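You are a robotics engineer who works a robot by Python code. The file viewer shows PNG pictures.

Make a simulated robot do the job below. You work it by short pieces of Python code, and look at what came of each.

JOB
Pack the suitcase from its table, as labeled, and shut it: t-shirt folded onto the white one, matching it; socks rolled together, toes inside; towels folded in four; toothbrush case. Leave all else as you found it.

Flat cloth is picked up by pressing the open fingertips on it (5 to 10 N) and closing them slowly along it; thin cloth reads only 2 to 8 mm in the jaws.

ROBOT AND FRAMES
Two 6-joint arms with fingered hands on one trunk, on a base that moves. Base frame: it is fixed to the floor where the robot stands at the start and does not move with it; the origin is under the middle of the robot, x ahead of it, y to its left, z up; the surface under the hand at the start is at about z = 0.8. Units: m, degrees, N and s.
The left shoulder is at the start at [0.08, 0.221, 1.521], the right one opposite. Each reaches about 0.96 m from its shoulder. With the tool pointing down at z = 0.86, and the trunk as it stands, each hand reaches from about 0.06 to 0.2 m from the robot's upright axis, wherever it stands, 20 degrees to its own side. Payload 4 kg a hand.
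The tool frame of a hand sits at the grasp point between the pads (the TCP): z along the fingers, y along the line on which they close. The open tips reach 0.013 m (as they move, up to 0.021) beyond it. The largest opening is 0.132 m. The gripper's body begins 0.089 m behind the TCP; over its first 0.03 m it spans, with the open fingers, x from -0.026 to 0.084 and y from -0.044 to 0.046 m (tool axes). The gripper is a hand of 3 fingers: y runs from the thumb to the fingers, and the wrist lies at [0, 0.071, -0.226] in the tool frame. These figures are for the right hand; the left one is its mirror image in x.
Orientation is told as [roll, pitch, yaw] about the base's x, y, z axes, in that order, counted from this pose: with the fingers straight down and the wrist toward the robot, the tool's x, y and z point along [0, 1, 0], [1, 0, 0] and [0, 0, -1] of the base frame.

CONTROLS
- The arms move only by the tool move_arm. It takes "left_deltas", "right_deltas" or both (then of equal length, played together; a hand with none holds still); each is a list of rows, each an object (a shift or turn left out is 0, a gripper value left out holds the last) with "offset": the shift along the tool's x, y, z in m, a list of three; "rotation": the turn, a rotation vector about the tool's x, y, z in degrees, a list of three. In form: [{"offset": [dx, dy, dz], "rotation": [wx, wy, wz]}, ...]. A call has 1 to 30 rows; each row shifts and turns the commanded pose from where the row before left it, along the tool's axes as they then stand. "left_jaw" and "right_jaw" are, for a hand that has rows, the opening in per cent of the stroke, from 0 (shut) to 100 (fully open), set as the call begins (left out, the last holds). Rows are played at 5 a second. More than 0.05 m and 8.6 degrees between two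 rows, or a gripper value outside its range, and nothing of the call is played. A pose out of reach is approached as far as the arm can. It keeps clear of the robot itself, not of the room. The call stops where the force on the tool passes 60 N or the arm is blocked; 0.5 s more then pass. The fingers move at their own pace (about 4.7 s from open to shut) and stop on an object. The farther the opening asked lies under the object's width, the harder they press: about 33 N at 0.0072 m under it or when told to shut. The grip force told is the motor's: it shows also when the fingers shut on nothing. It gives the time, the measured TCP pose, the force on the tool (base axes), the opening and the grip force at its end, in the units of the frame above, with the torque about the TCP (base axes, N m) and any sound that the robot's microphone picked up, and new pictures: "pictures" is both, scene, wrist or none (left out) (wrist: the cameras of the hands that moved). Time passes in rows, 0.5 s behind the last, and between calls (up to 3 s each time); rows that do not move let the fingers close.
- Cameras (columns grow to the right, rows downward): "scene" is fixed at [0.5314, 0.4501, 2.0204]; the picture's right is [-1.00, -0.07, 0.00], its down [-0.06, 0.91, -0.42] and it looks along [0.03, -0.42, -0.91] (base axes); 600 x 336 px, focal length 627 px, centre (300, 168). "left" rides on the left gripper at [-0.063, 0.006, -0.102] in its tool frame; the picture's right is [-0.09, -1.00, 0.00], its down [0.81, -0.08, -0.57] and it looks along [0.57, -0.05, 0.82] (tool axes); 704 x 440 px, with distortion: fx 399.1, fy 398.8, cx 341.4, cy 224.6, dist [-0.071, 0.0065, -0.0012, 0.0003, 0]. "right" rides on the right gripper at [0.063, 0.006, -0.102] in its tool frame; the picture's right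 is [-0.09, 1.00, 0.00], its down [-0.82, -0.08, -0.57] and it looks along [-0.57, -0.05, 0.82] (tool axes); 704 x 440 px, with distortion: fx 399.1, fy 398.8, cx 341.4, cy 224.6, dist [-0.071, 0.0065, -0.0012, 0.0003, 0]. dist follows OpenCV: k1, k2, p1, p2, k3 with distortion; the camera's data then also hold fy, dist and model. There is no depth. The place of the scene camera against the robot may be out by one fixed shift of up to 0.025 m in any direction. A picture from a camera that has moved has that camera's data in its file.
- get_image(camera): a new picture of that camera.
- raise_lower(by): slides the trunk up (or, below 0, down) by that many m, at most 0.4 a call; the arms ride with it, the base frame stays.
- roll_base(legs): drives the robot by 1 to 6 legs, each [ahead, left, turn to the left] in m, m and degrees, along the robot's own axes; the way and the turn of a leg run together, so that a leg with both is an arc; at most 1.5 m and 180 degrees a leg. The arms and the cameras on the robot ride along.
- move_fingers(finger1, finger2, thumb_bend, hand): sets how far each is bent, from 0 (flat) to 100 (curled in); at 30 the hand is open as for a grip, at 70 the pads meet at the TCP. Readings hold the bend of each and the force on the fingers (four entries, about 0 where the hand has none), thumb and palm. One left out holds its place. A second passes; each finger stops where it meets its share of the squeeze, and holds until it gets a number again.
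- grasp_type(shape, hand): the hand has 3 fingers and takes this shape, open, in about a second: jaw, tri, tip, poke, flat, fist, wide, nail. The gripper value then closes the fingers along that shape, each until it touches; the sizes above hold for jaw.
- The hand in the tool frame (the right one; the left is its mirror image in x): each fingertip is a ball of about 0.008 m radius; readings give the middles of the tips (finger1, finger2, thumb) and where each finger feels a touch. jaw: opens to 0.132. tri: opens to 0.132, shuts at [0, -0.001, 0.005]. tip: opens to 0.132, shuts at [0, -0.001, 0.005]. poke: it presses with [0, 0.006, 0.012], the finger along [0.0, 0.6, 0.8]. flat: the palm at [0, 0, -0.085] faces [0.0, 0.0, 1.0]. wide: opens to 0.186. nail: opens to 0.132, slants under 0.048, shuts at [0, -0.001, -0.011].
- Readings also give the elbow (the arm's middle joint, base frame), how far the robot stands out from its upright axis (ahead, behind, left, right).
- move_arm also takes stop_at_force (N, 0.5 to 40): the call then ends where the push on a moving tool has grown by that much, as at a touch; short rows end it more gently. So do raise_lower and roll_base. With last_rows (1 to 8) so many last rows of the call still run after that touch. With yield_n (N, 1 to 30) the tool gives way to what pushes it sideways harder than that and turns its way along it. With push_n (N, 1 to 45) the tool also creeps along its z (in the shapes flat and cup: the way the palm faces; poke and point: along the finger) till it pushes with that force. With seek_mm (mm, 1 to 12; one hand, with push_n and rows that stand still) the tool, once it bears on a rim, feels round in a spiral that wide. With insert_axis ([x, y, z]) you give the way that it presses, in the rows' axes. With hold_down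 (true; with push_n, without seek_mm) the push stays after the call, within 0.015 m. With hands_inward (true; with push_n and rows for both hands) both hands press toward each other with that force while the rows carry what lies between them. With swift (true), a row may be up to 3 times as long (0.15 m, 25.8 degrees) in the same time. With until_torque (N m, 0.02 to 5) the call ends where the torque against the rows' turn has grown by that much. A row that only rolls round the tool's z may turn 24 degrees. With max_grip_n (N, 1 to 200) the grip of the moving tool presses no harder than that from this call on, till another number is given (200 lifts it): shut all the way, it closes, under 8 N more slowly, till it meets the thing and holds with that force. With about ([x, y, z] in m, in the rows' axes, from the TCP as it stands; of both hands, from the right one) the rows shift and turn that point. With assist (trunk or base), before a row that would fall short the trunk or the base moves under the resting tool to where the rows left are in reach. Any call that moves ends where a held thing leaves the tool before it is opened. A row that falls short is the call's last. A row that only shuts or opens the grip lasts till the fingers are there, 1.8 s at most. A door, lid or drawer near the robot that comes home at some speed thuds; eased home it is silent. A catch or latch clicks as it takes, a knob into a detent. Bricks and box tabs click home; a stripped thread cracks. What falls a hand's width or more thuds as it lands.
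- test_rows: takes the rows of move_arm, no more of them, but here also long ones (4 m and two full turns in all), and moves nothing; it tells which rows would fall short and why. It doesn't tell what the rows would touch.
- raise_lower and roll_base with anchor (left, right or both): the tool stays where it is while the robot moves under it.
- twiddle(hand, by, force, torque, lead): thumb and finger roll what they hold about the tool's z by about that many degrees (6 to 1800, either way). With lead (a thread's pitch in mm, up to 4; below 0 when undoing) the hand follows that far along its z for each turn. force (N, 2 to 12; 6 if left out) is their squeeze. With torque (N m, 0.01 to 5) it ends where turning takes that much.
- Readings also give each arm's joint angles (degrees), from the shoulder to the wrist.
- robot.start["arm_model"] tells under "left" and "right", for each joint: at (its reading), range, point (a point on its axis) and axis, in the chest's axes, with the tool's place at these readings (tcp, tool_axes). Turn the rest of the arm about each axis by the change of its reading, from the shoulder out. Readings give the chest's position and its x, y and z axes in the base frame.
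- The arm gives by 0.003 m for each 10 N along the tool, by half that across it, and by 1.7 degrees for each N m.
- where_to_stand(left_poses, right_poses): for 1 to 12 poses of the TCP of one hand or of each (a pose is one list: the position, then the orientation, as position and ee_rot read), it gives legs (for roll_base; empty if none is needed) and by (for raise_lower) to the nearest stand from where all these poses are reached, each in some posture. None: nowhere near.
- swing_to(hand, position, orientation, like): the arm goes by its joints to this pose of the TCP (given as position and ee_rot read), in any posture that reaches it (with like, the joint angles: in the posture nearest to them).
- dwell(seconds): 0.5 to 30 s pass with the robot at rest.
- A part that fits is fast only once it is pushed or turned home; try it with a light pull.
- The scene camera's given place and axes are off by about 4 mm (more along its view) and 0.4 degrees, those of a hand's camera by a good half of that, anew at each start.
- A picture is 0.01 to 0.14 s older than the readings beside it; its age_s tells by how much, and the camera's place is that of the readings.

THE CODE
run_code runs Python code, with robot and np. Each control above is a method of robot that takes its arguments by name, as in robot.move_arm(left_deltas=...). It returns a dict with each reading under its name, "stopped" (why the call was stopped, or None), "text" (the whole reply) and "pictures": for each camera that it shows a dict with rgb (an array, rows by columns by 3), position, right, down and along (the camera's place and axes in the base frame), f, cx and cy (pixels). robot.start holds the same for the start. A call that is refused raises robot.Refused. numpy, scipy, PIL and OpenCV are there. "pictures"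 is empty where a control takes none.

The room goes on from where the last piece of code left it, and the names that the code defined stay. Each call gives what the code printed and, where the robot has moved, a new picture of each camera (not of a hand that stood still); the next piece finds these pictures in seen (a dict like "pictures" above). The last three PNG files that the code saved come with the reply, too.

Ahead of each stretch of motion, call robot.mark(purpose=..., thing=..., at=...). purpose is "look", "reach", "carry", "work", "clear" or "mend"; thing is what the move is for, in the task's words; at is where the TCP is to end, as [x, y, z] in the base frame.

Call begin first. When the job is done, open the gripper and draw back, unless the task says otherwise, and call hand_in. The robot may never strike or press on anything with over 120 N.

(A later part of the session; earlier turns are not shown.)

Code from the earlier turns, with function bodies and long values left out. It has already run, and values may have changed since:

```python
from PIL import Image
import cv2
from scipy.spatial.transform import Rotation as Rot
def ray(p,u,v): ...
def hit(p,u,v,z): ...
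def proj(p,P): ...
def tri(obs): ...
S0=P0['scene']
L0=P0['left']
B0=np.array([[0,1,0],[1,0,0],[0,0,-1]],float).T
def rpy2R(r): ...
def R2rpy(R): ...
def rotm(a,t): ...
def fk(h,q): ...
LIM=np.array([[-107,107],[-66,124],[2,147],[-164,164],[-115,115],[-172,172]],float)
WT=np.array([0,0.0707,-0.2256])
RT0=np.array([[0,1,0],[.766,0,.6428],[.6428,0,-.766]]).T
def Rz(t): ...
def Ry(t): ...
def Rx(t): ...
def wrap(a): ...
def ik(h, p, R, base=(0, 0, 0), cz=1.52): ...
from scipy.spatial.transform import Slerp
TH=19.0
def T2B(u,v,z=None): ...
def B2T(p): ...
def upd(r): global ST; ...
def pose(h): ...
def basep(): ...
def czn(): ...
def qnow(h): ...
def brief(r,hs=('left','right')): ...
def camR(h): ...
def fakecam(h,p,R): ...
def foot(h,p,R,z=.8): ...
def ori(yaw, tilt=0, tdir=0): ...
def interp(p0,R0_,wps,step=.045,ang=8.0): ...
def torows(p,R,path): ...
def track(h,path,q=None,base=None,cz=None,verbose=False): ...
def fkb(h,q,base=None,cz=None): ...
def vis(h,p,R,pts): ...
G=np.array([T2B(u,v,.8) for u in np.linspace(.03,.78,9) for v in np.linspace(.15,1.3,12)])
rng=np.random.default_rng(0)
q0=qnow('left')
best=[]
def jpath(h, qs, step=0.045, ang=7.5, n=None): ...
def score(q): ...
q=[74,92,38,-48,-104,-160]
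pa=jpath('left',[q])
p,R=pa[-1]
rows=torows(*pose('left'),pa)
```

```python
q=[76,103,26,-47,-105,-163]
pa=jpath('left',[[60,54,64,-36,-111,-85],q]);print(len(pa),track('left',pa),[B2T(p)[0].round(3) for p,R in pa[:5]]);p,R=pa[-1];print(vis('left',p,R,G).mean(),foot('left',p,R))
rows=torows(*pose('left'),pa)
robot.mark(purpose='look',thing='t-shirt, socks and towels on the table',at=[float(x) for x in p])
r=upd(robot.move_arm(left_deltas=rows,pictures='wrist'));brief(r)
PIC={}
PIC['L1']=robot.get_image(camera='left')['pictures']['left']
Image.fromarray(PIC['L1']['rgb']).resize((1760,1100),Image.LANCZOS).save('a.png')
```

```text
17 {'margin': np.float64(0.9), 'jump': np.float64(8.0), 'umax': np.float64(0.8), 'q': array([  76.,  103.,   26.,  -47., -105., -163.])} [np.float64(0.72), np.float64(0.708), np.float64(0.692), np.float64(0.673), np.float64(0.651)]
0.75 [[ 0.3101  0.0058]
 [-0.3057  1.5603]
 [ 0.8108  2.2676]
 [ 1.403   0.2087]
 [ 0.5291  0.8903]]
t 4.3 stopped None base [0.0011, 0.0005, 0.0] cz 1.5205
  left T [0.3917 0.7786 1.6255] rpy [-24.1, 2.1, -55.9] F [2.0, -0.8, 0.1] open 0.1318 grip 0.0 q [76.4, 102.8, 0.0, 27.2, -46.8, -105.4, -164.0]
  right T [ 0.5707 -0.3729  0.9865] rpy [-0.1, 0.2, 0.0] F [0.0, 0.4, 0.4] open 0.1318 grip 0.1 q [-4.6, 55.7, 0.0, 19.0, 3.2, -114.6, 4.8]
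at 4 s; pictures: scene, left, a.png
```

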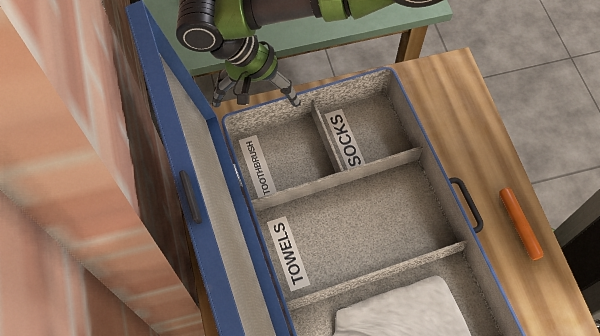

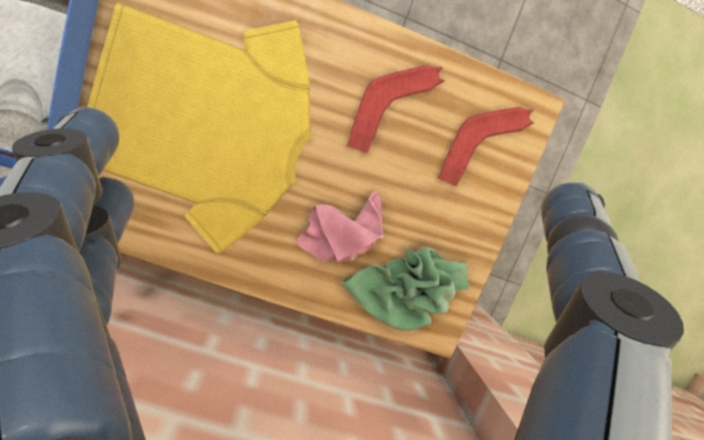

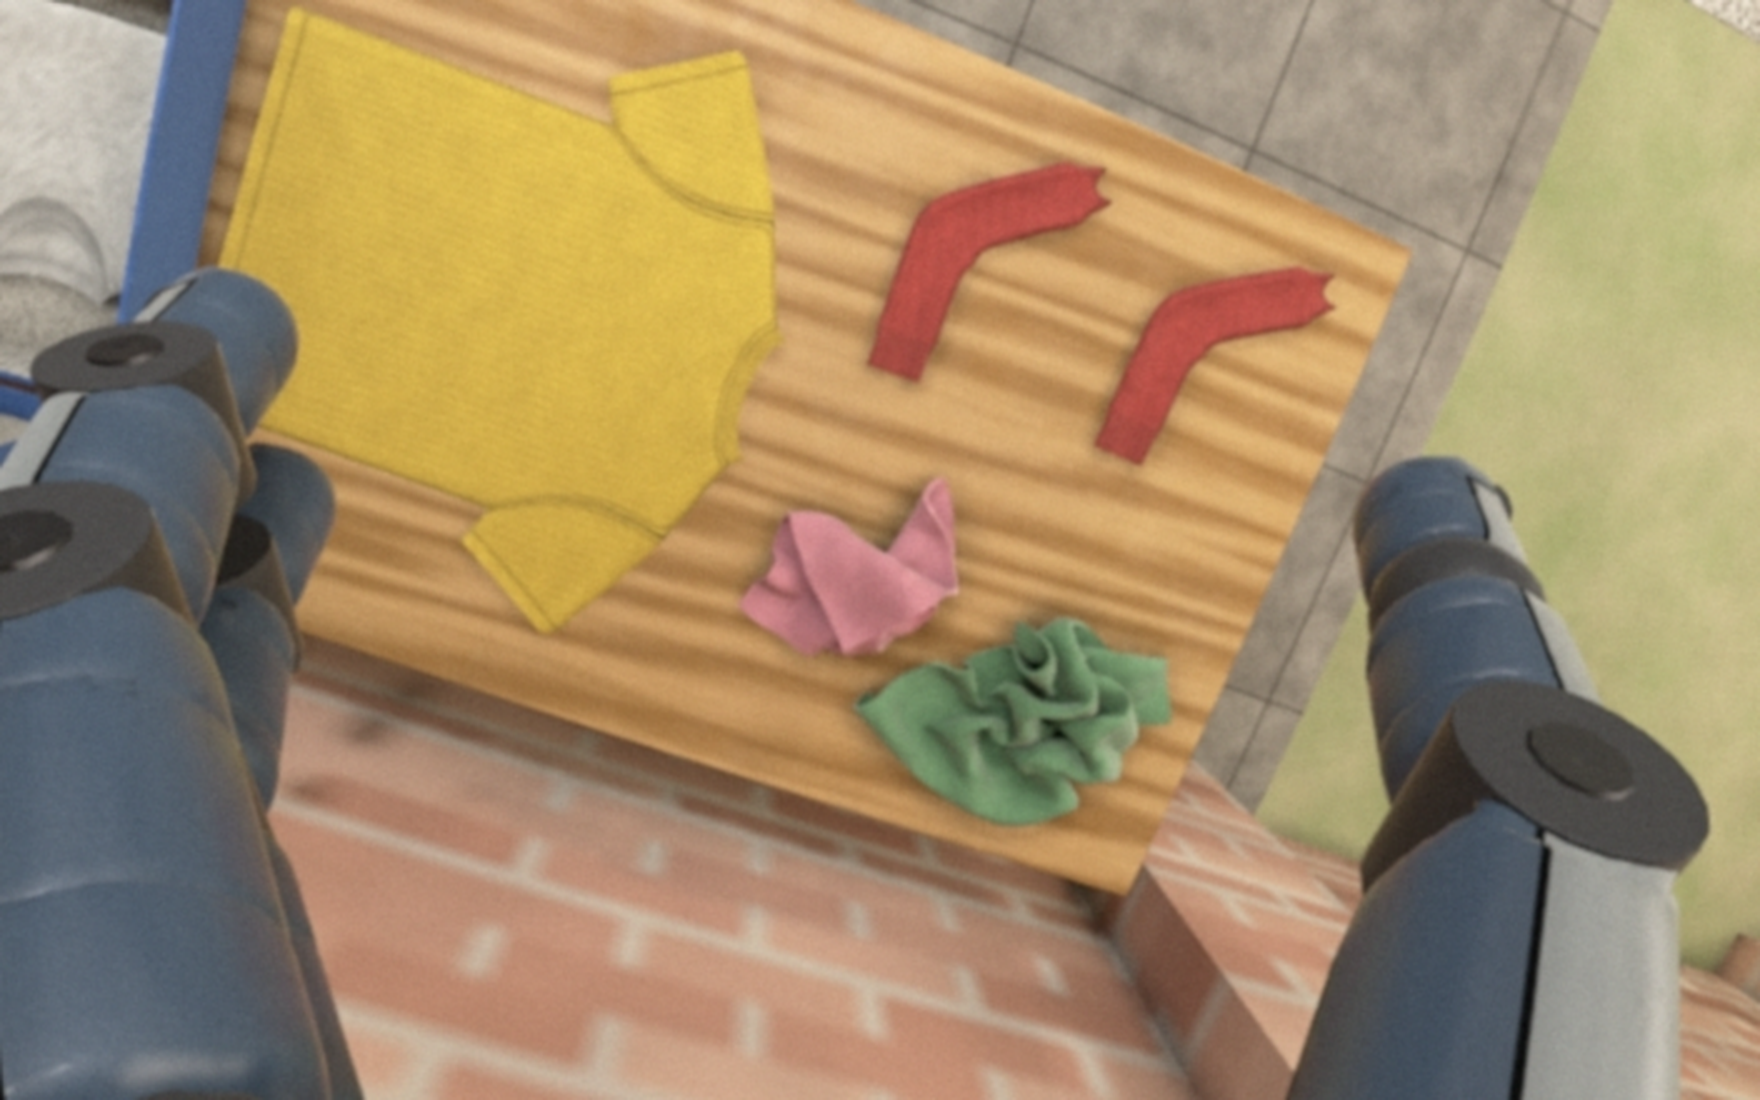

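```python
from PIL import ImageDraw
def ortho(p,u0,u1,v0,v1,z,ppm=1000,grid=.05,name=None,pts=None,gain=1.0):
    # top view as the robot sees it: up = +u (to the wall), left = +v
    W=int((v1-v0)*ppm);H=int((u1-u0)*ppm)
    vv,uu=np.meshgrid(v1-(np.arange(W)+.5)/ppm,u1-(np.arange(H)+.5)/ppm)
    P=(Rz(TH)@np.stack([uu.ravel(),vv.ravel(),np.full(uu.size,z)])).T
    m=proj(p,P).astype(np.float32).reshape(H,W,2)
    im=cv2.remap(p['rgb'],m[...,0],m[...,1],cv2.INTER_CUBIC)
    if gain!=1: im=np.clip(im.astype(float)*gain,0,255).astype(np.uint8)
    I=Image.fromarray(im)
    if grid:
        d=ImageDraw.Draw(I,'RGBA')
        for u in np.arange(np.ceil(u0/grid-1e-6)*grid,u1,grid):
            y=(u1-u)*ppm;d.line([(0,y),(W,y)],fill=(0,0,0,55));d.text((2,y-11),'%.2f'%u,fill=(0,0,255,255))
        for v in np.arange(np.ceil(v0/grid-1e-6)*grid,v1,grid):
            x=(v1-v)*ppm;d.line([(x,0),(x,H)],fill=(0,0,0,55));d.text((x+2,2),'%.2f'%v,fill=(0,0,255,255))
    if pts is not None:
        d=ImageDraw.Draw(I,'RGBA')
        for q in pts:
            x=(v1-q[1])*ppm;y=(u1-q[0])*ppm;d.ellipse([x-4,y-4,x+4,y+4],outline=(255,0,255,255),width=2)
    if name: I.save(name)
    return I
L1=PIC['L1']
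print('table corner z',tri([(L0,472,338),(L1,1126/2.5,893/2.5)]))
print('sleeve',tri([(L0,531,75),(L1,546/2.5,632/2.5)]))
ortho(L1,-.05,.9,0,1.4,.8,1200,name='a.png')
ortho(S0,-.05,.9,-.6,.3,.885,1100,name='b.png')
```

```text
table corner z (array([0.3171, 1.481 , 0.7993]), [0.0017596205759138762, 0.0017596205759137981])
sleeve (array([0.4512, 0.8277, 0.7973]), [9.254848374761148e-05, 9.254848374773871e-05])
at 4 s; pictures: a.png, b.png
```

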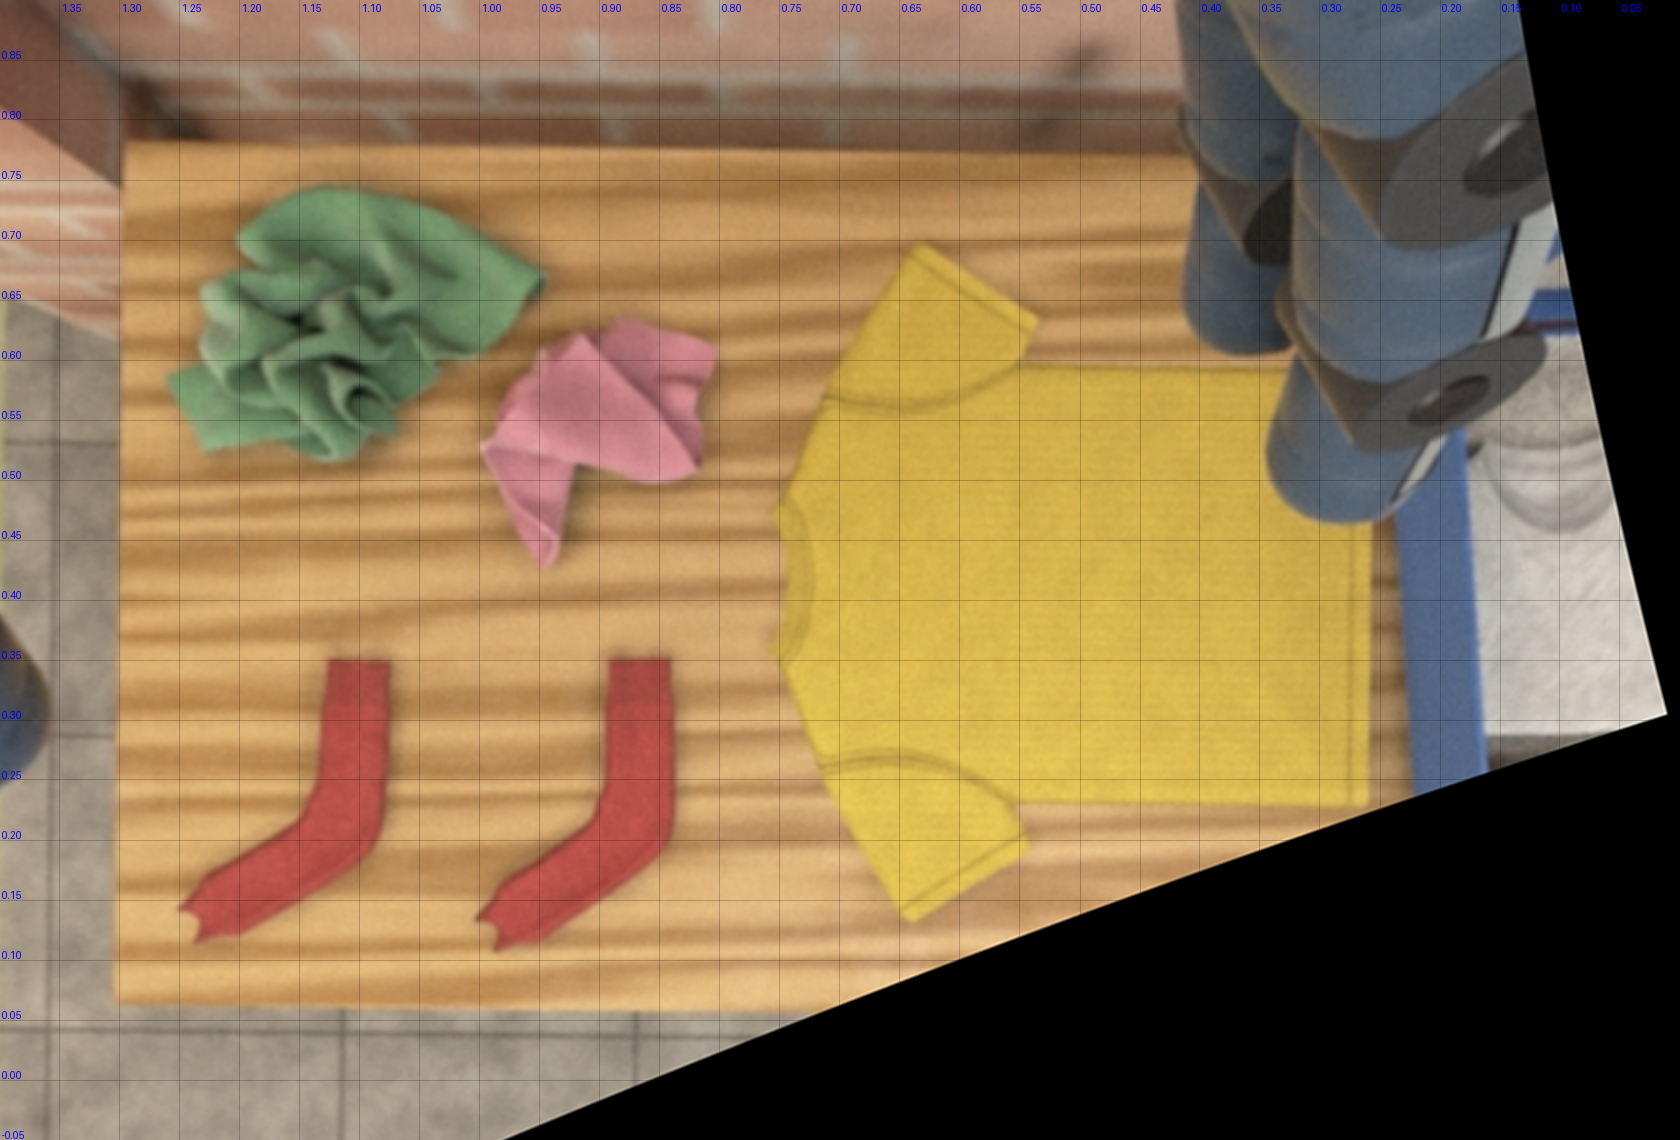

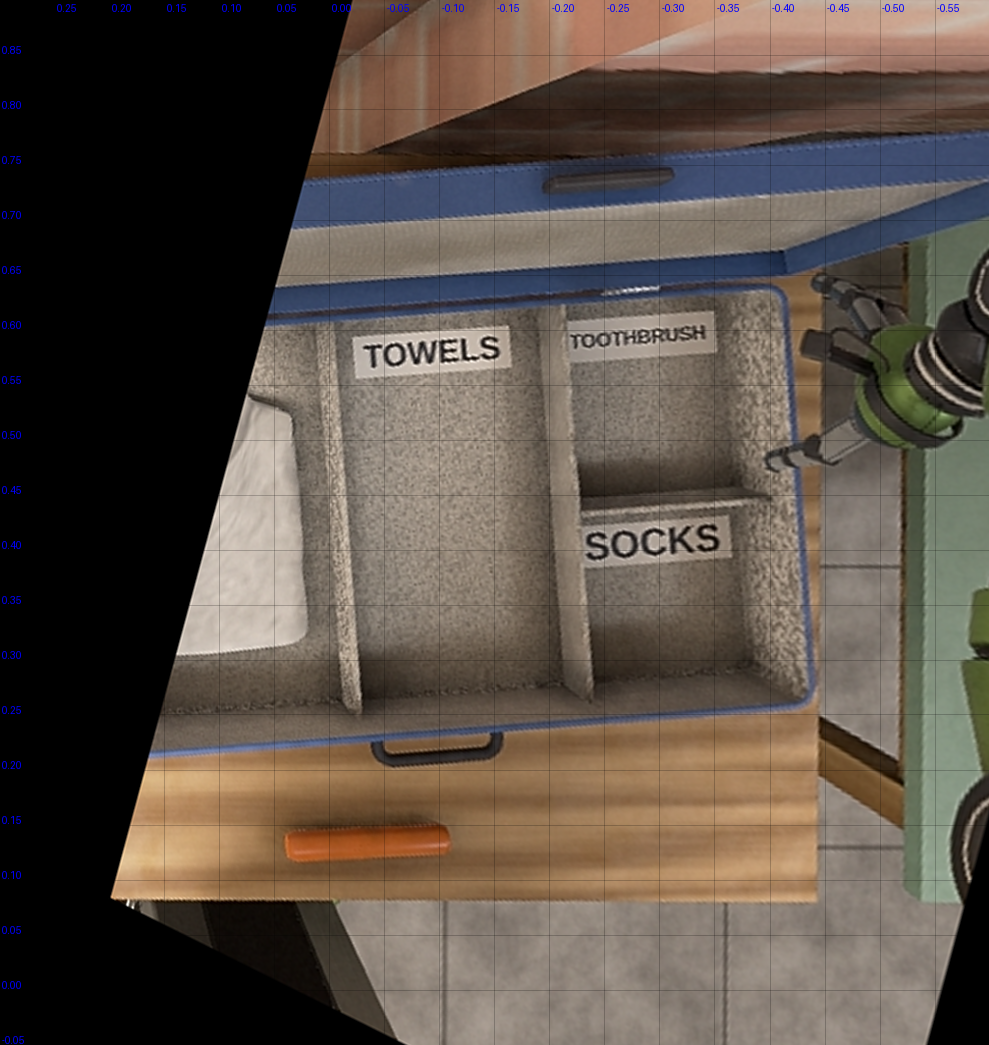

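```python
import time
TH=18.2
ortho(L1,.05,.8,0,.85,.8,1500,name='a.png')
def stand(u,v,hd=0):
    b=T2B(u,v);return (b[0],b[1],TH+hd)
def mg(h,pt,R,base,cz):
    so=[o for o in ik(h,T2B(*pt),R,base,cz) if o[0][4]<0 and abs(o[0][0])<110]
    return so[0][1] if so else -99
for ub,cz in[(0,1.52),(0,1.42),(-.05,1.42),(-.05,1.35)]:
    b=stand(ub,.46);print('base u',ub,'cz',cz)
    for h,pts in[('right',[(.24,.28,.81),(.32,.28,.9),(.41,.28,.82),(.5,.28,.9),(.585,.28,.81)]),('left',[(.15,.64,.81),(.32,.64,.97),(.5,.64,.82),(.5,.64,.97),(.68,.64,.81)])]:
        for yaw in(90,120,150,170,-170,-150,-120,-90):
            print('  ',h,yaw,[int(mg(h,pt,ori(yaw),b,cz)) for pt in pts],end='')
            if yaw in(170,-90):print()
```

```text
base u 0 cz 1.52
   right 90 [16, 7, 21, 14, 20]   right 120 [32, 26, 39, 32, 37]   right 150 [31, 29, 51, 39, 46]   right 170 [28, 26, 23, 14, 19]
   right -170 [6, -7, -2, -1, 2]   right -150 [27, 28, 33, 26, 37]   right -120 [31, 31, 49, 39, 40]   right -90 [31, 19, 29, 20, 26]
   left 90 [24, 10, 31, 12, -99]   left 120 [20, 19, 50, 30, -99]   left 150 [-3, 16, 33, 22, -99]   left 170 [18, -7, 0, -2, 6]
   left -170 [18, 16, 19, 11, -99]   left -150 [24, 18, 47, 34, -99]   left -120 [19, 17, 43, 23, -99]   left -90 [10, -1, 25, 5, -99]
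base u 0 cz 1.42
   right 90 [3, -5, 7, 1, 18]   right 120 [21, 13, 26, 19, 35]   right 150 [22, 13, 35, 31, 38]   right 170 [21, 11, 17, 10, 12]
   right -170 [2, -7, -3, -2, 0]   right -150 [21, 11, 25, 20, 26]   right -120 [23, 14, 36, 26, 41]   right -90 [19, 6, 16, 8, 23]
   left 90 [18, -2, 18, 0, 15]   left 120 [12, 4, 36, 16, 36]   left 150 [-5, 1, 25, 16, 30]   left 170 [10, -7, -1, -3, 1]
   left -170 [14, 1, 13, 7, 13]   left -150 [18, 3, 38, 25, 40]   left -120 [6, 3, 29, 10, 32]   left -90 [-3, -14, 11, -6, -99]
base u -0.05 cz 1.42
   right 90 [5, -3, 9, 4, 24]   right 120 [24, 15, 28, 22, 39]   right 150 [25, 18, 39, 31, 38]   right 170 [24, 15, 14, 9, 12]
   right -170 [-6, -5, -2, -2, 0]   right -150 [24, 17, 25, 20, 28]   right -120 [26, 20, 36, 27, 44]   right -90 [18, 6, 17, 10, 28]
   left 90 [20, -2, 20, 2, -99]   left 120 [20, 11, 38, 18, -99]   left 150 [15, 7, 25, 17, 24]   left 170 [15, -5, 0, -2, 3]
   left -170 [17, 7, 12, 7, 15]   left -150 [21, 9, 37, 26, 21]   left -120 [16, 5, 32, 13, -99]   left -90 [1, -12, 14, -3, -99]
base u -0.05 cz 1.35
   right 90 [-3, -12, 1, -3, 14]   right 120 [15, 5, 19, 13, 30]   right 150 [13, 9, 31, 26, 32]   right 170 [12, 7, 11, 7, 9]
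   right -170 [-6, -5, -3, -2, 0]   right -150 [12, 7, 20, 17, 23]   right -120 [14, 11, 26, 18, 34]   right -90 [9, -2, 8, 2, 18]
   left 90 [10, -11, 11, -4, -99]   left 120 [8, 3, 28, 9, 32]   left 150 [7, 0, 21, 13, 27]   left 170 [7, -6, -1, -3, 1]
   left -170 [7, 0, 9, 4, 10]   left -150 [8, 1, 31, 16, 36]   left -120 [7, -4, 23, 5, 28]   left -90 [-8, -20, 5, -10, -99]
at 4 s; pictures: a.png
```

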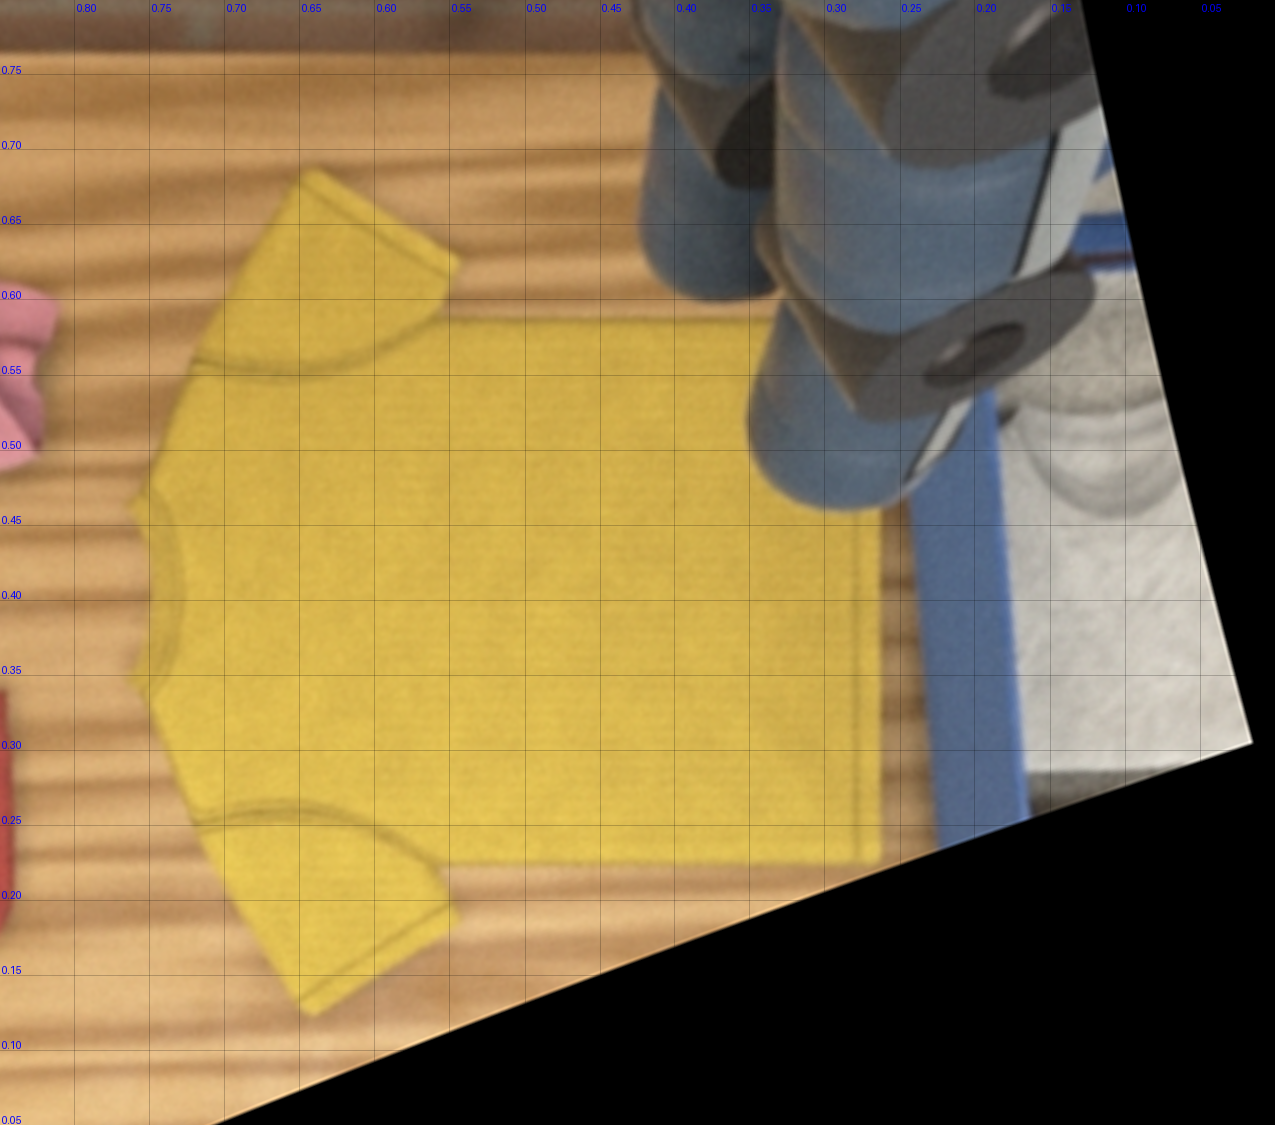

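```python
def relpose(x,y,z,yaw,pitch=0):
    b=basep();Rb=Rz(b[2]);return np.array([b[0],b[1],0])+Rb@np.array([x,y,z]),Rb@Ry(-pitch)@Rz(yaw)@B0
def qsol(h,p,R,base=None,cz=None):
    so=[o for o in ik(h,p,R,base or basep(),cz or czn()) if o[0][4]<0 and abs(o[0][0])<110];return so[0][0]
qR=qsol('right',*relpose(.33,-.20,1.07,150));qL=qsol('left',*relpose(.27,.24,1.07,-150));print(qR,qL)
paL=jpath('left',[qL]);qm=qsol('right',*relpose(.57,-.18,1.0,0,6));print(qm)
paR=jpath('right',[qm,qR]);n=max(len(paL),len(paR));print(len(paL),len(paR))
paL=jpath('left',[qL],n=n);paR=jpath('right',[qm,qR],n=n)
print(track('left',paL,verbose=True));print(track('right',paR,verbose=True))
```

```text
[ -16.4579  -24.2421  143.2538  -27.776   -89.0975 -140.6541] [  -7.0777  -37.7852  150.1085  -23.2188  -79.4291 -145.4341]
[  -4.3366   25.7275   76.0464    3.4678 -135.6459    6.0786]
27 24
[0.414 0.783 1.596] [  74.  100.   27.  -46. -103. -162.] 10 W [0.52 0.73 1.8 ] E [0.35 0.48 1.62]
[0.446 0.778 1.565] [  71.   96.   31.  -45. -103. -161.] 11 W [0.55 0.72 1.77] E [0.37 0.48 1.6 ]
[0.478 0.77  1.535] [  69.   91.   35.  -45. -102. -161.] 11 W [0.57 0.7  1.74] E [0.38 0.47 1.57]
[0.508 0.759 1.503] [  66.   87.   39.  -44. -101. -161.] 11 W [0.6  0.69 1.71] E [0.4  0.46 1.54]
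[0.536 0.744 1.472] [  64.   83.   43.  -43. -101. -160.] 12 W [0.62 0.67 1.68] E [0.41 0.45 1.51]
[0.562 0.727 1.441] [  61.   78.   47.  -43. -100. -160.] 12 W [0.64 0.65 1.65] E [0.42 0.44 1.48]
[0.587 0.706 1.409] [  59.   74.   51.  -42.  -99. -159.] 13 W [0.66 0.62 1.62] E [0.43 0.43 1.45]
[0.608 0.683 1.378] [  56.   69.   55.  -41.  -98. -159.] 13 W [0.67 0.59 1.59] E [0.43 0.41 1.42]
[0.628 0.658 1.346] [  53.   65.   59.  -40.  -98. -158.] 14 W [0.68 0.57 1.56] E [0.44 0.39 1.4 ]
[0.644 0.63  1.315] [  51.   60.   63.  -40.  -97. -158.] 14 W [0.69 0.54 1.53] E [0.44 0.37 1.37]
[0.657 0.599 1.285] [  48.   56.   67.  -39.  -96. -157.] 15 W [0.7 0.5 1.5] E [0.43 0.35 1.34]
[0.667 0.567 1.255] [  45.   51.   71.  -38.  -95. -157.] 15 W [0.7  0.47 1.47] E [0.43 0.33 1.32]
[0.673 0.534 1.226] [  43.   47.   76.  -37.  -95. -156.] 16 W [0.7  0.44 1.44] E [0.42 0.31 1.29]
[0.675 0.499 1.198] [  40.   42.   80.  -36.  -94. -156.] 16 W [0.69 0.4  1.41] E [0.4  0.29 1.27]
[0.673 0.463 1.171] [  37.   37.   84.  -36.  -93. -155.] 17 W [0.68 0.37 1.39] E [0.39 0.27 1.24]
[0.667 0.427 1.146] [  34.   32.   89.  -35.  -92. -154.] 18 W [0.67 0.33 1.36] E [0.37 0.25 1.22]
[0.656 0.39  1.122] [  31.   26.   94.  -34.  -91. -154.] 18 W [0.65 0.3  1.34] E [0.34 0.23 1.2 ]
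[0.641 0.354 1.1  ] [  28.   21.   98.  -33.  -90. -153.] 19 W [0.63 0.27 1.32] E [0.31 0.21 1.18]
[0.621 0.319 1.081] [  24.   15.  103.  -32.  -89. -152.] 20 W [0.6  0.23 1.3 ] E [0.28 0.2  1.17]
[0.596 0.285 1.064] [  21.   10.  108.  -31.  -88. -152.] 20 W [0.56 0.21 1.28] E [0.25 0.19 1.16]
[0.567 0.253 1.051] [  17.    4.  114.  -30.  -87. -151.] 21 W [0.53 0.18 1.27] E [0.21 0.18 1.15]
[0.534 0.224 1.041] [  14.   -3.  119.  -29.  -86. -150.] 22 W [0.49 0.16 1.26] E [0.17 0.18 1.14]
[0.497 0.199 1.036] [  10.   -9.  125.  -28.  -85. -149.] 22 W [0.44 0.14 1.26] E [0.12 0.19 1.14]
[0.457 0.178 1.036] [   6.  -16.  131.  -27.  -83. -148.] 16 W [0.4  0.13 1.26] E [0.08 0.2  1.15]
[0.416 0.162 1.041] [   2.  -23.  137.  -26.  -82. -147.] 10 W [0.35 0.12 1.27] E [0.04 0.22 1.16]
[0.374 0.15  1.053] [  -3.  -30.  144.  -24.  -81. -146.] 3 W [0.31 0.12 1.28] E [-0.    0.24  1.18]
[0.333 0.144 1.07 ] [  -7.  -38.  150.  -23.  -79. -145.] -3 W [0.26 0.13 1.3 ] E [-0.04  0.27  1.2 ]
{'margin': np.float64(-3.1), 'jump': np.float64(7.5), 'umax': np.float64(0.76), 'q': array([  -7.,  -38.,  150.,  -23.,  -79., -145.])}
[ 0.54  -0.359  0.984] [  -5.   38.   52.    3. -127.    6.] -12 W [ 0.59 -0.38  1.21] E [ 0.26 -0.3   1.25]
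[ 0.503 -0.351  0.994] [  -4.   29.   70.    3. -133.    6.] -18 W [ 0.55 -0.37  1.23] E [ 0.22 -0.29  1.21]
[ 0.49  -0.343  0.996] [  -5.   25.   77.    3. -134.    2.] -19 W [ 0.53 -0.36  1.23] E [ 0.19 -0.28  1.2 ]
[ 0.49  -0.333  0.992] [  -5.   23.   80.    1. -132.   -4.] -17 W [ 0.52 -0.35  1.23] E [ 0.18 -0.27  1.19]
[ 0.489 -0.324  0.989] [  -6.   21.   83.    0. -130.  -10.] -15 W [ 0.5  -0.34  1.22] E [ 0.17 -0.27  1.18]
[ 0.487 -0.315  0.988] [  -6.   19.   85.   -1. -128.  -16.] -13 W [ 0.49 -0.34  1.22] E [ 0.16 -0.27  1.18]
[ 0.483 -0.305  0.987] [  -7.   16.   88.   -3. -126.  -22.] -11 W [ 0.48 -0.33  1.22] E [ 0.15 -0.26  1.17]
[ 0.478 -0.297  0.987] [  -7.   14.   91.   -4. -124.  -28.] -9 W [ 0.47 -0.32  1.22] E [ 0.13 -0.26  1.17]
[ 0.472 -0.288  0.987] [  -8.   12.   94.   -5. -123.  -35.] -8 W [ 0.45 -0.32  1.22] E [ 0.12 -0.26  1.16]
[ 0.465 -0.28   0.988] [  -8.   10.   97.   -7. -121.  -41.] -6 W [ 0.44 -0.31  1.22] E [ 0.11 -0.25  1.16]
[ 0.456 -0.273  0.99 ] [  -9.    8.  100.   -8. -119.  -47.] -4 W [ 0.43 -0.3   1.22] E [ 0.1  -0.25  1.15]
[ 0.446 -0.266  0.992] [  -9.    6.  102.   -9. -117.  -53.] -2 W [ 0.42 -0.3   1.22] E [ 0.08 -0.25  1.15]
[ 0.435 -0.26   0.994] [ -10.    4.  105.  -10. -115.  -59.] 0 W [ 0.4  -0.29  1.23] E [ 0.07 -0.24  1.15]
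[ 0.424 -0.255  0.996] [ -10.    2.  108.  -12. -113.  -65.] 2 W [ 0.39 -0.29  1.23] E [ 0.06 -0.24  1.15]
[ 0.411 -0.251  0.999] [ -11.   -0.  111.  -13. -111.  -70.] 4 W [ 0.37 -0.28  1.23] E [ 0.04 -0.24  1.15]
[ 0.398 -0.248  1.002] [ -11.   -2.  114.  -14. -109.  -76.] 6 W [ 0.36 -0.28  1.23] E [ 0.03 -0.24  1.14]
[ 0.385 -0.246  1.005] [ -12.   -4.  116.  -15. -108.  -82.] 7 W [ 0.35 -0.27  1.24] E [ 0.02 -0.24  1.14]
[ 0.371 -0.246  1.009] [ -12.   -6.  119.  -17. -106.  -88.] 9 W [ 0.33 -0.27  1.24] E [ 0.   -0.23  1.14]
[ 0.357 -0.246  1.013] [ -13.   -8.  122.  -18. -104.  -94.] 11 W [ 0.32 -0.26  1.25] E [-0.01 -0.23  1.14]
[ 0.343 -0.248  1.017] [ -13.  -10.  124.  -19. -102. -100.] 13 W [ 0.3  -0.26  1.25] E [-0.02 -0.23  1.14]
[ 0.329 -0.251  1.022] [ -14.  -12.  127.  -20. -100. -106.] 15 W [ 0.29 -0.26  1.26] E [-0.04 -0.23  1.15]
[ 0.315 -0.256  1.028] [ -14.  -14.  130.  -22.  -98. -112.] 17 W [ 0.28 -0.25  1.26] E [-0.05 -0.23  1.15]
[ 0.302 -0.261  1.034] [ -15.  -16.  133.  -23.  -96. -117.] 14 W [ 0.26 -0.25  1.27] E [-0.06 -0.23  1.15]
[ 0.289 -0.268  1.042] [ -15.  -18.  135.  -24.  -95. -123.] 12 W [ 0.25 -0.25  1.27] E [-0.07 -0.23  1.15]
[ 0.276 -0.275  1.05 ] [ -16.  -20.  138.  -25.  -93. -129.] 9 W [ 0.23 -0.24  1.28] E [-0.09 -0.23  1.16]
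[ 0.264 -0.284  1.059] [ -16.  -22.  141.  -27.  -91. -135.] 6 W [ 0.22 -0.24  1.29] E [-0.1  -0.23  1.16]
[ 0.252 -0.293  1.07 ] [ -16.  -24.  143.  -28.  -89. -141.] 4 W [ 0.21 -0.24  1.3 ] E [-0.11 -0.23  1.16]
{'margin': np.float64(-19.0), 'jump': np.float64(33.2), 'umax': np.float64(0.654), 'q': array([ -16.,  -24.,  143.,  -28.,  -89., -141.])}
at 4 s; pictures: none, as the robot has not moved
```

```python
def handpts(h,p,R,op=.132):
    sx=1 if h=='right' else -1;w=op/2+.008
    L=[([.012*sx,w,.005],.009),([-.012*sx,w,.005],.009),([0,-w,.005],.009),([0,max(w,.04),-.045],.02),([0,-max(w,.04),-.045],.02),
       ([0,0,-.12],.046),([.065*sx,.006,-.11],.025),([0,.03,-.175],.045),([0,.0707,-.2256],.06)]
    return [(p+R@np.array(a),r) for a,r in L]
def clearance(h,path,op=.132,lid=True):
    # least gaps to wall, open lid, suitcase walls' top and table (coarse)
    g=dict(wall=9,lid=9,case=9,table=9)
    for p,R in path:
        for P,r in handpts(h,p,R,op):
            u,v,z=B2T(P);g['wall']=min(g['wall'],(.775 if -.1<v<.3 else .80)-u-r);g['table']=min(g['table'],z-r-.8)
            ub=.602-.064*(v-.056)
            if lid:
                dv=max(0,v-.26,-.43-v);dz=max(0,z-1.3);du=max(0,ub+.005+.08*(z-.89)-u);g['lid']=min(g['lid'],np.sqrt(dv*dv+dz*dz+du*du)-r)
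            dv=max(0,v-(.225+.065*(u-.23)),-.445-v);du=max(0,ub-.40-u,u-ub);dz=max(0,z-.89);g['case']=min(g['case'],np.sqrt(dv*dv+du*du+dz*dz)-r)
    return {k:round(float(v),3) for k,v in g.items()}
qR=qsol('right',*relpose(.38,-.20,1.05,150));qL=qsol('left',*relpose(.34,.24,1.07,-150));print(qR,qL)
paL=jpath('left',[[50,55,75,-38,-92,-155],qL]);paR=jpath('right',[qR]);n=max(len(paL),len(paR));print(len(paL),len(paR))
paL=jpath('left',[[50,55,75,-38,-92,-155],qL],n=n);paR=jpath('right',[qR],n=n)
print(track('left',paL),clearance('left',paL));print(track('right',paR,verbose=True),clearance('right',paR),clearance('right',[pose('right')]))
print([clearance('right',[x])['lid'] for x in paR])
```

```text
[ -13.1642  -17.137   134.715   -26.1399  -86.505  -142.5906] [  -4.615   -23.7722  142.9585  -21.5055  -84.9335 -150.1393]
27 22
{'margin': np.float64(4.0), 'jump': np.float64(6.2), 'umax': np.float64(0.772), 'q': array([  -5.,  -24.,  143.,  -22.,  -85., -150.])} {'wall': 0.05, 'lid': -0.036, 'case': 0.158, 'table': 0.248}
[ 0.588 -0.353  0.969] [  -5.   53.   22.    1. -110.   -6.] 5 W [ 0.63 -0.38  1.2 ] E [ 0.32 -0.31  1.33]
[ 0.591 -0.346  0.962] [  -6.   50.   28.    0. -110.  -11.] 5 W [ 0.63 -0.37  1.19] E [ 0.31 -0.3   1.31]
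[ 0.593 -0.339  0.957] [  -6.   47.   33.   -1. -109.  -16.] 6 W [ 0.62 -0.37  1.19] E [ 0.3  -0.3   1.29]
[ 0.593 -0.332  0.952] [  -6.   44.   38.   -2. -108.  -22.] 7 W [ 0.61 -0.36  1.19] E [ 0.29 -0.29  1.28]
[ 0.592 -0.325  0.948] [  -7.   41.   42.   -3. -108.  -27.] 7 W [ 0.6  -0.36  1.18] E [ 0.27 -0.29  1.26]
[ 0.589 -0.318  0.945] [  -7.   38.   47.   -4. -107.  -33.] 8 W [ 0.59 -0.35  1.18] E [ 0.26 -0.29  1.25]
[ 0.584 -0.312  0.943] [  -7.   35.   51.   -5. -106.  -38.] 9 W [ 0.58 -0.35  1.18] E [ 0.25 -0.28  1.24]
[ 0.577 -0.305  0.942] [  -7.   32.   56.   -6. -105.  -43.] 10 W [ 0.57 -0.34  1.18] E [ 0.24 -0.28  1.22]
[ 0.57  -0.299  0.941] [  -8.   30.   60.   -8. -104.  -49.] 11 W [ 0.56 -0.34  1.17] E [ 0.22 -0.27  1.21]
[ 0.56  -0.293  0.941] [  -8.   27.   65.   -9. -103.  -54.] 12 W [ 0.54 -0.33  1.17] E [ 0.21 -0.27  1.2 ]
[ 0.55  -0.287  0.942] [  -8.   24.   69.  -10. -102.  -60.] 13 W [ 0.53 -0.32  1.17] E [ 0.19 -0.27  1.19]
[ 0.538 -0.282  0.943] [  -9.   21.   73.  -11. -101.  -65.] 14 W [ 0.52 -0.32  1.18] E [ 0.18 -0.26  1.19]
[ 0.525 -0.278  0.945] [  -9.   19.   78.  -12. -100.  -71.] 15 W [ 0.5  -0.31  1.18] E [ 0.16 -0.26  1.18]
[ 0.51  -0.275  0.948] [ -9.  16.  82. -13. -99. -76.] 16 W [ 0.48 -0.31  1.18] E [ 0.15 -0.26  1.17]
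[ 0.495 -0.273  0.951] [-10.  13.  86. -14. -98. -81.] 17 W [ 0.47 -0.3   1.18] E [ 0.13 -0.25  1.16]
[ 0.479 -0.271  0.955] [-10.  11.  91. -15. -97. -87.] 18 W [ 0.45 -0.3   1.19] E [ 0.11 -0.25  1.16]
[ 0.463 -0.27   0.96 ] [-10.   8.  95. -16. -96. -92.] 19 W [ 0.43 -0.29  1.19] E [ 0.09 -0.25  1.15]
[ 0.445 -0.271  0.965] [-11.   5.  99. -17. -95. -98.] 20 W [ 0.41 -0.29  1.2 ] E [ 0.08 -0.24  1.15]
[ 0.428 -0.272  0.972] [ -11.    2.  104.  -18.  -94. -104.] 21 W [ 0.4  -0.28  1.21] E [ 0.06 -0.24  1.15]
[ 0.41  -0.275  0.979] [ -11.   -0.  108.  -19.  -93. -109.] 22 W [ 0.38 -0.28  1.21] E [ 0.04 -0.24  1.15]
[ 0.391 -0.278  0.988] [ -12.   -3.  113.  -21.  -92. -115.] 23 W [ 0.36 -0.27  1.22] E [ 0.02 -0.24  1.14]
[ 0.373 -0.282  0.998] [ -12.   -6.  117.  -22.  -91. -120.] 24 W [ 0.34 -0.27  1.23] E [ 0.01 -0.23  1.14]
[ 0.355 -0.288  1.008] [ -12.   -9.  121.  -23.  -90. -126.] 25 W [ 0.32 -0.27  1.24] E [-0.01 -0.23  1.14]
[ 0.336 -0.294  1.021] [ -13.  -12.  126.  -24.  -89. -131.] 21 W [ 0.3  -0.26  1.25] E [-0.03 -0.23  1.15]
[ 0.318 -0.301  1.035] [ -13.  -14.  130.  -25.  -88. -137.] 17 W [ 0.27 -0.26  1.26] E [-0.05 -0.23  1.15]
[ 0.3   -0.309  1.05 ] [ -13.  -17.  135.  -26.  -87. -143.] 12 W [ 0.25 -0.26  1.28] E [-0.07 -0.23  1.15]
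{'margin': -99, 'jump': np.float64(10.6), 'umax': np.float64(0.694), 'q': array([ -13.,  -17.,  135.,  -26.,  -87., -143.])} {'wall': 0.101, 'lid': -0.039, 'case': 0.005, 'table': 0.095} {'wall': 0.096, 'lid': -0.043, 'case': 0.083, 'table': 0.172}
[-0.039, -0.034, -0.029, -0.022, -0.02, -0.02, -0.02, -0.016, -0.009, -0.009, 0.004, 0.019, 0.036, 0.054, 0.074, 0.096, 0.118, 0.142, 0.166, 0.185, 0.201, 0.213, 0.225, 0.238, 0.252, 0.266, 0.281]
at 4 s; pictures: none, as the robot has not moved
```

```python
def clearance(h,path,op=.132,lid=True):
    g=dict(wall=9,lid=9,case=9,table=9)
    for p,R in path:
        for P,r in handpts(h,p,R,op):
            u,v,z=B2T(P);g['wall']=min(g['wall'],(.77 if -.1<v<.3 else .80)-u-r);g['table']=min(g['table'],z-r-.8)
            ub=.603-.08*(v-.064)
            if lid:
                dv=max(0,v-.26,-.41-v);dz=max(0,z-1.29);du=max(0,ub+.012+.19*(z-.89)-u);g['lid']=min(g['lid'],np.sqrt(dv*dv+dz*dz+du*du)-r)
            dv=max(0,v-(.225+.08*(u-.23)),-.44-v);du=max(0,ub-.40-u,u-ub);dz=max(0,z-.89);g['case']=min(g['case'],np.sqrt(dv*dv+du*du+dz*dz)-r)
    return {k:round(float(v),3) for k,v in g.items()}
qmL=[42,28,108,-36,-92,-155];qmR=[-9,40,60,-8,-110,-80]
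paL=jpath('left',[qmL,qL]);paR=jpath('right',[qmR,qR]);n=max(len(paL),len(paR));print(len(paL),len(paR))
paL=jpath('left',[qmL,qL],n=n);paR=jpath('right',[qmR,qR],n=n)
print(track('left',paL),clearance('left',paL));print(track('right',paR),clearance('right',paR),clearance('right',[pose('right')]))
print([clearance('right',[x])['lid'] for x in paR])
print([B2T(p).round(2).tolist() for p,R in paR[::3]]);print([B2T(p).round(2).tolist() for p,R in paL[::3]])
Wp=np.array([T2B(u,v,.82) for u in(.28,.4,.53) for v in(.02,.11,.2)])
print([int(vis('left',p,R,Wp).sum()) for p,R in paL]);print([int(vis('right',p,R,Wp).sum()) for p,R in paR])
```

```text
25 22
{'margin': np.float64(4.0), 'jump': np.float64(6.7), 'umax': np.float64(0.704), 'q': array([  -5.,  -24.,  143.,  -22.,  -85., -150.])} {'wall': 0.105, 'lid': 0.03, 'case': 0.166, 'table': 0.256}
{'margin': -99, 'jump': np.float64(12.1), 'umax': np.float64(0.705), 'q': array([ -13.,  -17.,  135.,  -26.,  -87., -143.])} {'wall': 0.095, 'lid': -0.02, 'case': 0.068, 'table': 0.158} {'wall': 0.096, 'lid': 0.008, 'case': 0.082, 'table': 0.172}
[-0.003, -0.009, -0.014, -0.019, -0.02, -0.02, -0.02, -0.017, -0.012, -0.009, -0.009, -0.001, 0.011, 0.028, 0.052, 0.08, 0.11, 0.14, 0.163, 0.185, 0.209, 0.234, 0.261, 0.29, 0.319]
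[[0.59, -0.36, 0.99], [0.61, -0.33, 1.0], [0.62, -0.31, 1.01], [0.62, -0.29, 1.03], [0.61, -0.27, 1.05], [0.55, -0.27, 1.02], [0.48, -0.27, 1.0], [0.39, -0.29, 1.01], [0.3, -0.31, 1.05]]
[[0.41, 0.79, 1.6], [0.5, 0.77, 1.5], [0.57, 0.71, 1.41], [0.62, 0.63, 1.32], [0.62, 0.52, 1.24], [0.62, 0.41, 1.18], [0.58, 0.29, 1.13], [0.51, 0.19, 1.09], [0.4, 0.12, 1.07]]
[1, 1, 2, 0, 0, 0, 0, 0, 0, 0, 0, 0, 0, 0, 1, 1, 1, 1, 2, 3, 4, 4, 6, 6, 6]
[0, 0, 0, 0, 0, 0, 0, 0, 0, 0, 0, 0, 0, 0, 0, 0, 0, 3, 1, 2, 2, 2, 1, 2, 4]
at 4 s; pictures: none, as the robot has not moved
```

```python
def plan_via(h,qg,need=dict(wall=.05,lid=.05,case=.05,table=.05),op=.132,nv=1,iters=500,seed=0,lid=True):
    q0=qnow(h);rng=np.random.default_rng(seed);c0=clearance(h,[fkb(h,q0)[:2]],op,lid);c1=clearance(h,[fkb(h,qg)[:2]],op,lid)
    def cost(V):
        Q=[q0]+list(V)+[np.array(qg)];qs=np.concatenate([np.linspace(a,b,9)[1:] for a,b in zip(Q[:-1],Q[1:])])
        if (V<LIM[:,0]+3).any() or (V>LIM[:,1]-3).any() or (V[:,2]<20).any(): return 1e3
        F=[fkb(h,q)[:2] for q in qs];P=np.array([fkb(h,q0)[0]]+[f[0] for f in F]);c=np.linalg.norm(np.diff(P,axis=0),axis=1).sum()+.002*sum(np.linalg.norm(a-b) for a,b in zip(Q[:-1],Q[1:]))
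        for i,f in enumerate(F):
            g=clearance(h,[f],op,lid)
            for k in g:
                nd=min(need[k],c0[k]+.008*(i+1),c1[k]+.008*(len(F)-1-i));c+=8*max(0,nd-g[k])
        return c
    V=np.array([q0+(np.array(qg)-q0)*(i+1)/(nv+1) for i in range(nv)]);c=cost(V)
    for i in range(iters):
        V2=V+rng.normal(0,1,V.shape)*(rng.random(V.shape)<.5)*(10 if i<iters/2 else 3);c2=cost(V2)
        if c2<c:V,c=V2,c2
    return list(V)+[np.array(qg)],c
t=time.time();VR,c=plan_via('right',qR,nv=2,iters=500);print(np.round(VR),c,time.time()-t)
VL,c=plan_via('left',qL,need=dict(wall=.1,lid=.08,case=.1,table=.1),iters=200);print(np.round(VL),c)
n=max(len(jpath('left',VL)),len(jpath('right',VR)));paL=jpath('left',VL,n=n);paR=jpath('right',VR,n=n);print(n)
print(track('left',paL),clearance('left',paL));print(track('right',paR),clearance('right',paR))
print([clearance('right',[x])['lid'] for x in paR]);print([B2T(p).round(2).tolist() for p,R in paR[::3]])
print(robot.test_rows(left_deltas=torows(*pose('left'),paL),right_deltas=torows(*pose('right'),paR))['text'])
```

```text
[[  26.   34.   54.   -6. -111.  -59.]
 [  19.   23.   74.  -19. -106.  -84.]
 [ -13.  -17.  135.  -26.  -87. -143.]] 1.0446778880833028 2.0475289821624756
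[[  45.   24.  129.  -42. -112. -169.]
 [  -5.  -24.  143.  -22.  -85. -150.]] 1.4143985410042361
23
{'margin': np.float64(3.9), 'jump': np.float64(8.4), 'umax': np.float64(0.648), 'q': array([  -5.,  -24.,  143.,  -22.,  -85., -150.])} {'wall': 0.152, 'lid': 0.082, 'case': 0.166, 'table': 0.256}
{'margin': np.float64(3.2), 'jump': np.float64(11.1), 'umax': np.float64(0.679), 'q': array([ -13.,  -17.,  135.,  -26.,  -87., -143.])} {'wall': 0.121, 'lid': 0.018, 'case': 0.053, 'table': 0.112}
[0.018, 0.05, 0.091, 0.134, 0.178, 0.214, 0.207, 0.203, 0.202, 0.202, 0.195, 0.193, 0.2, 0.211, 0.226, 0.242, 0.261, 0.278, 0.285, 0.291, 0.299, 0.308, 0.319]
[[0.57, -0.41, 0.98], [0.5, -0.52, 0.96], [0.43, -0.56, 0.95], [0.42, -0.53, 0.96], [0.42, -0.46, 0.96], [0.39, -0.4, 0.97], [0.36, -0.35, 1.0], [0.31, -0.32, 1.03]]
every row is in reach
left fingertips at the last pose, as now bent (base frame): [[0.271, 0.213, 1.063], [0.283, 0.192, 1.063], [0.406, 0.278, 1.065]]
right fingertips at the last pose, as now bent (base frame): [[0.307, -0.174, 1.045], [0.319, -0.153, 1.045], [0.442, -0.238, 1.046]]
at 4 s; pictures: scene
```

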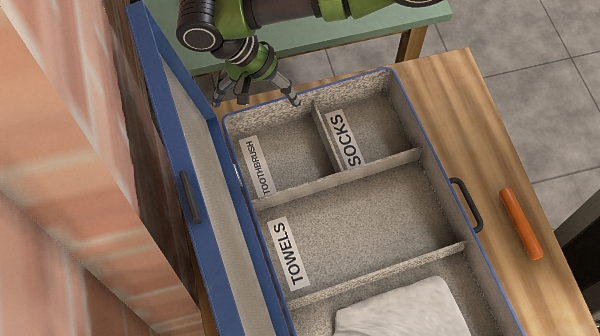

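```python
def plan_cart(h,pg,Rg,vias,need=dict(wall=.05,lid=.05,case=.05,table=.05),op=.132,iters=400,seed=0,lid=True,mneed=3):
    p0,R0_=pose(h);rng=np.random.default_rng(seed);c0=clearance(h,[(p0,R0_)],op,lid);c1=clearance(h,[(pg,Rg)],op,lid)
    def mk(X): return [(v[0]+x[:3]*.003,Rot.from_rotvec(np.radians(x[3:])).as_matrix()@v[1]) for v,x in zip(vias,X)]+[(pg,Rg)]
    def cost(X):
        W=mk(X);pa=interp(p0,R0_,W,.05,12);P=np.array([p0]+[w[0] for w in W]);Rs=[R0_]+[w[1] for w in W]
        c=np.linalg.norm(np.diff(P,axis=0),axis=1).sum()+.15*sum(Rot.from_matrix(a.T@b).magnitude() for a,b in zip(Rs[:-1],Rs[1:]));q=qnow(h)
        for i,f in enumerate(pa):
            so=ik(h,*f,basep(),czn())
            if not so: c+=1;continue
            o=min(so,key=lambda o:np.abs(o[0]-q).sum());c+=.02*max(0,mneed-o[1])+.01*max(0,np.abs(o[0]-q).max()-25);q=o[0]
            g=clearance(h,[f],op,lid)
            for k in g: c+=8*max(0,min(need[k],c0[k]+.01*(i+1),c1[k]+.01*(len(pa)-1-i))-g[k])
        return c
    X=np.zeros((len(vias),6));c=cost(X)
    for i in range(iters):
        X2=X+rng.normal(0,1,X.shape)*(rng.random(X.shape)<.4)*(8 if i<iters/2 else 3);c2=cost(X2)
        if c2<c:X,c=X2,c2
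    return mk(X),c
pg,Rg=relpose(.38,-.20,1.05,150)
WR,c=plan_cart('right',pg,Rg,[relpose(.63,-.19,.985,40,15),relpose(.55,-.2,1.0,95,10)],iters=900);print(c,[(B2T(p),R2rpy(R).round()) for p,R in WR])
paR=interp(*pose('right'),WR,.045,7.5);print(len(paR),track('right',paR),clearance('right',paR),[clearance('right',[x])['lid'] for x in paR])
```

```text
0.8064121198416183 [(array([ 0.5478, -0.4567,  0.958 ]), array([-2., -4., 32.])), (array([ 0.4926, -0.4291,  0.983 ]), array([-1., -5., 97.])), (array([ 0.2997, -0.3086,  1.05  ]), array([  0.,   0., 150.]))]
22 {'margin': -99, 'jump': np.float64(15.1), 'umax': np.float64(0.689), 'q': array([ -13.,  -17.,  135.,  -26.,  -87., -143.])} {'wall': 0.103, 'lid': 0.013, 'case': 0.056, 'table': 0.139} [0.013, 0.019, 0.025, 0.033, 0.044, 0.051, 0.055, 0.062, 0.073, 0.084, 0.097, 0.11, 0.125, 0.14, 0.172, 0.205, 0.232, 0.254, 0.268, 0.285, 0.302, 0.319]
at 4 s; pictures: none, as the robot has not moved
```

```python
def resample(p0,R0_,path,n):
    P=np.array([p0]+[x[0] for x in path]);Rs=Rot.from_matrix([R0_]+[x[1] for x in path]);t=np.linspace(0,1,len(P));sl=Slerp(t,Rs)
    return [(np.array([np.interp(s,t,P[:,k]) for k in range(3)]),sl(s).as_matrix()) for s in np.linspace(0,1,n+1)[1:]]
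def mark(purpose,thing,p): robot.mark(purpose=purpose,thing=thing,at=[round(float(x),4) for x in p])
def run(L=None,R=None,lj=None,rj=None,test=False,show=True,**kw):
    # L, R: lists of poses; played together, split into calls of 30 rows
    n=max(len(L or []),len(R or []));D={}
    for h,pa in(('left',L),('right',R)):
        if pa:
            if len(pa)<n: pa=resample(*pose(h),pa,n)
            D[h+'_deltas']=torows(*pose(h),pa)
    if test:
        t=robot.test_rows(**{k:v[:30] for k,v in D.items()})['text'];print(t.split('\n')[0] if 'every row' in t else t);return 'every row' in t
    for i in range(0,n,30):
        a={k:v[i:i+30] for k,v in D.items()}
        if i==0:
            if lj is not None:a['left_jaw']=lj
            if rj is not None:a['right_jaw']=rj
        r=upd(robot.move_arm(**a,**kw))
        if r['stopped']: break
    if show: brief(r,[h for h,pa in(('left',L),('right',R)) if pa])
    return r
def snap(h,name=None):
    p=robot.get_image(camera=h)['pictures'][h]
    if name: PIC[name]=p
    return p
def big(p,name='a.png',k=2.2,box=None):
    im=Image.fromarray(p['rgb'])
    if box: im=im.crop(box)
    im.resize((int(im.width*k),int(im.height*k)),Image.LANCZOS).save(name)
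if run(paL,paR,test=True):
    mark('reach','t-shirt',paR[-1][0]);r=run(paL,paR)
    big(snap('left','L2'),'a.png');big(snap('right','R2'),'b.png')
```

```text
every row is in reach
t 10.2 stopped None base [0.0011, 0.0005, 0.0] cz 1.5205
  left T [0.399  0.1214 1.0684] rpy [-0.3, 0.2, -149.6] F [-0.6, 0.4, 0.7] open 0.1318 grip 0.1 q [-5.2, -24.1, 0.0, 142.8, -22.3, -84.7, -149.4]
  right T [ 0.2956 -0.3088  1.0508] rpy [-0.3, 0.0, 149.9] F [0.4, 0.0, 0.2] open 0.1318 grip 0.1 q [-13.0, -18.0, 0.0, 135.6, -25.9, -86.2, -142.5]
at 10 s; pictures: scene, right, left, a.png, b.png
```

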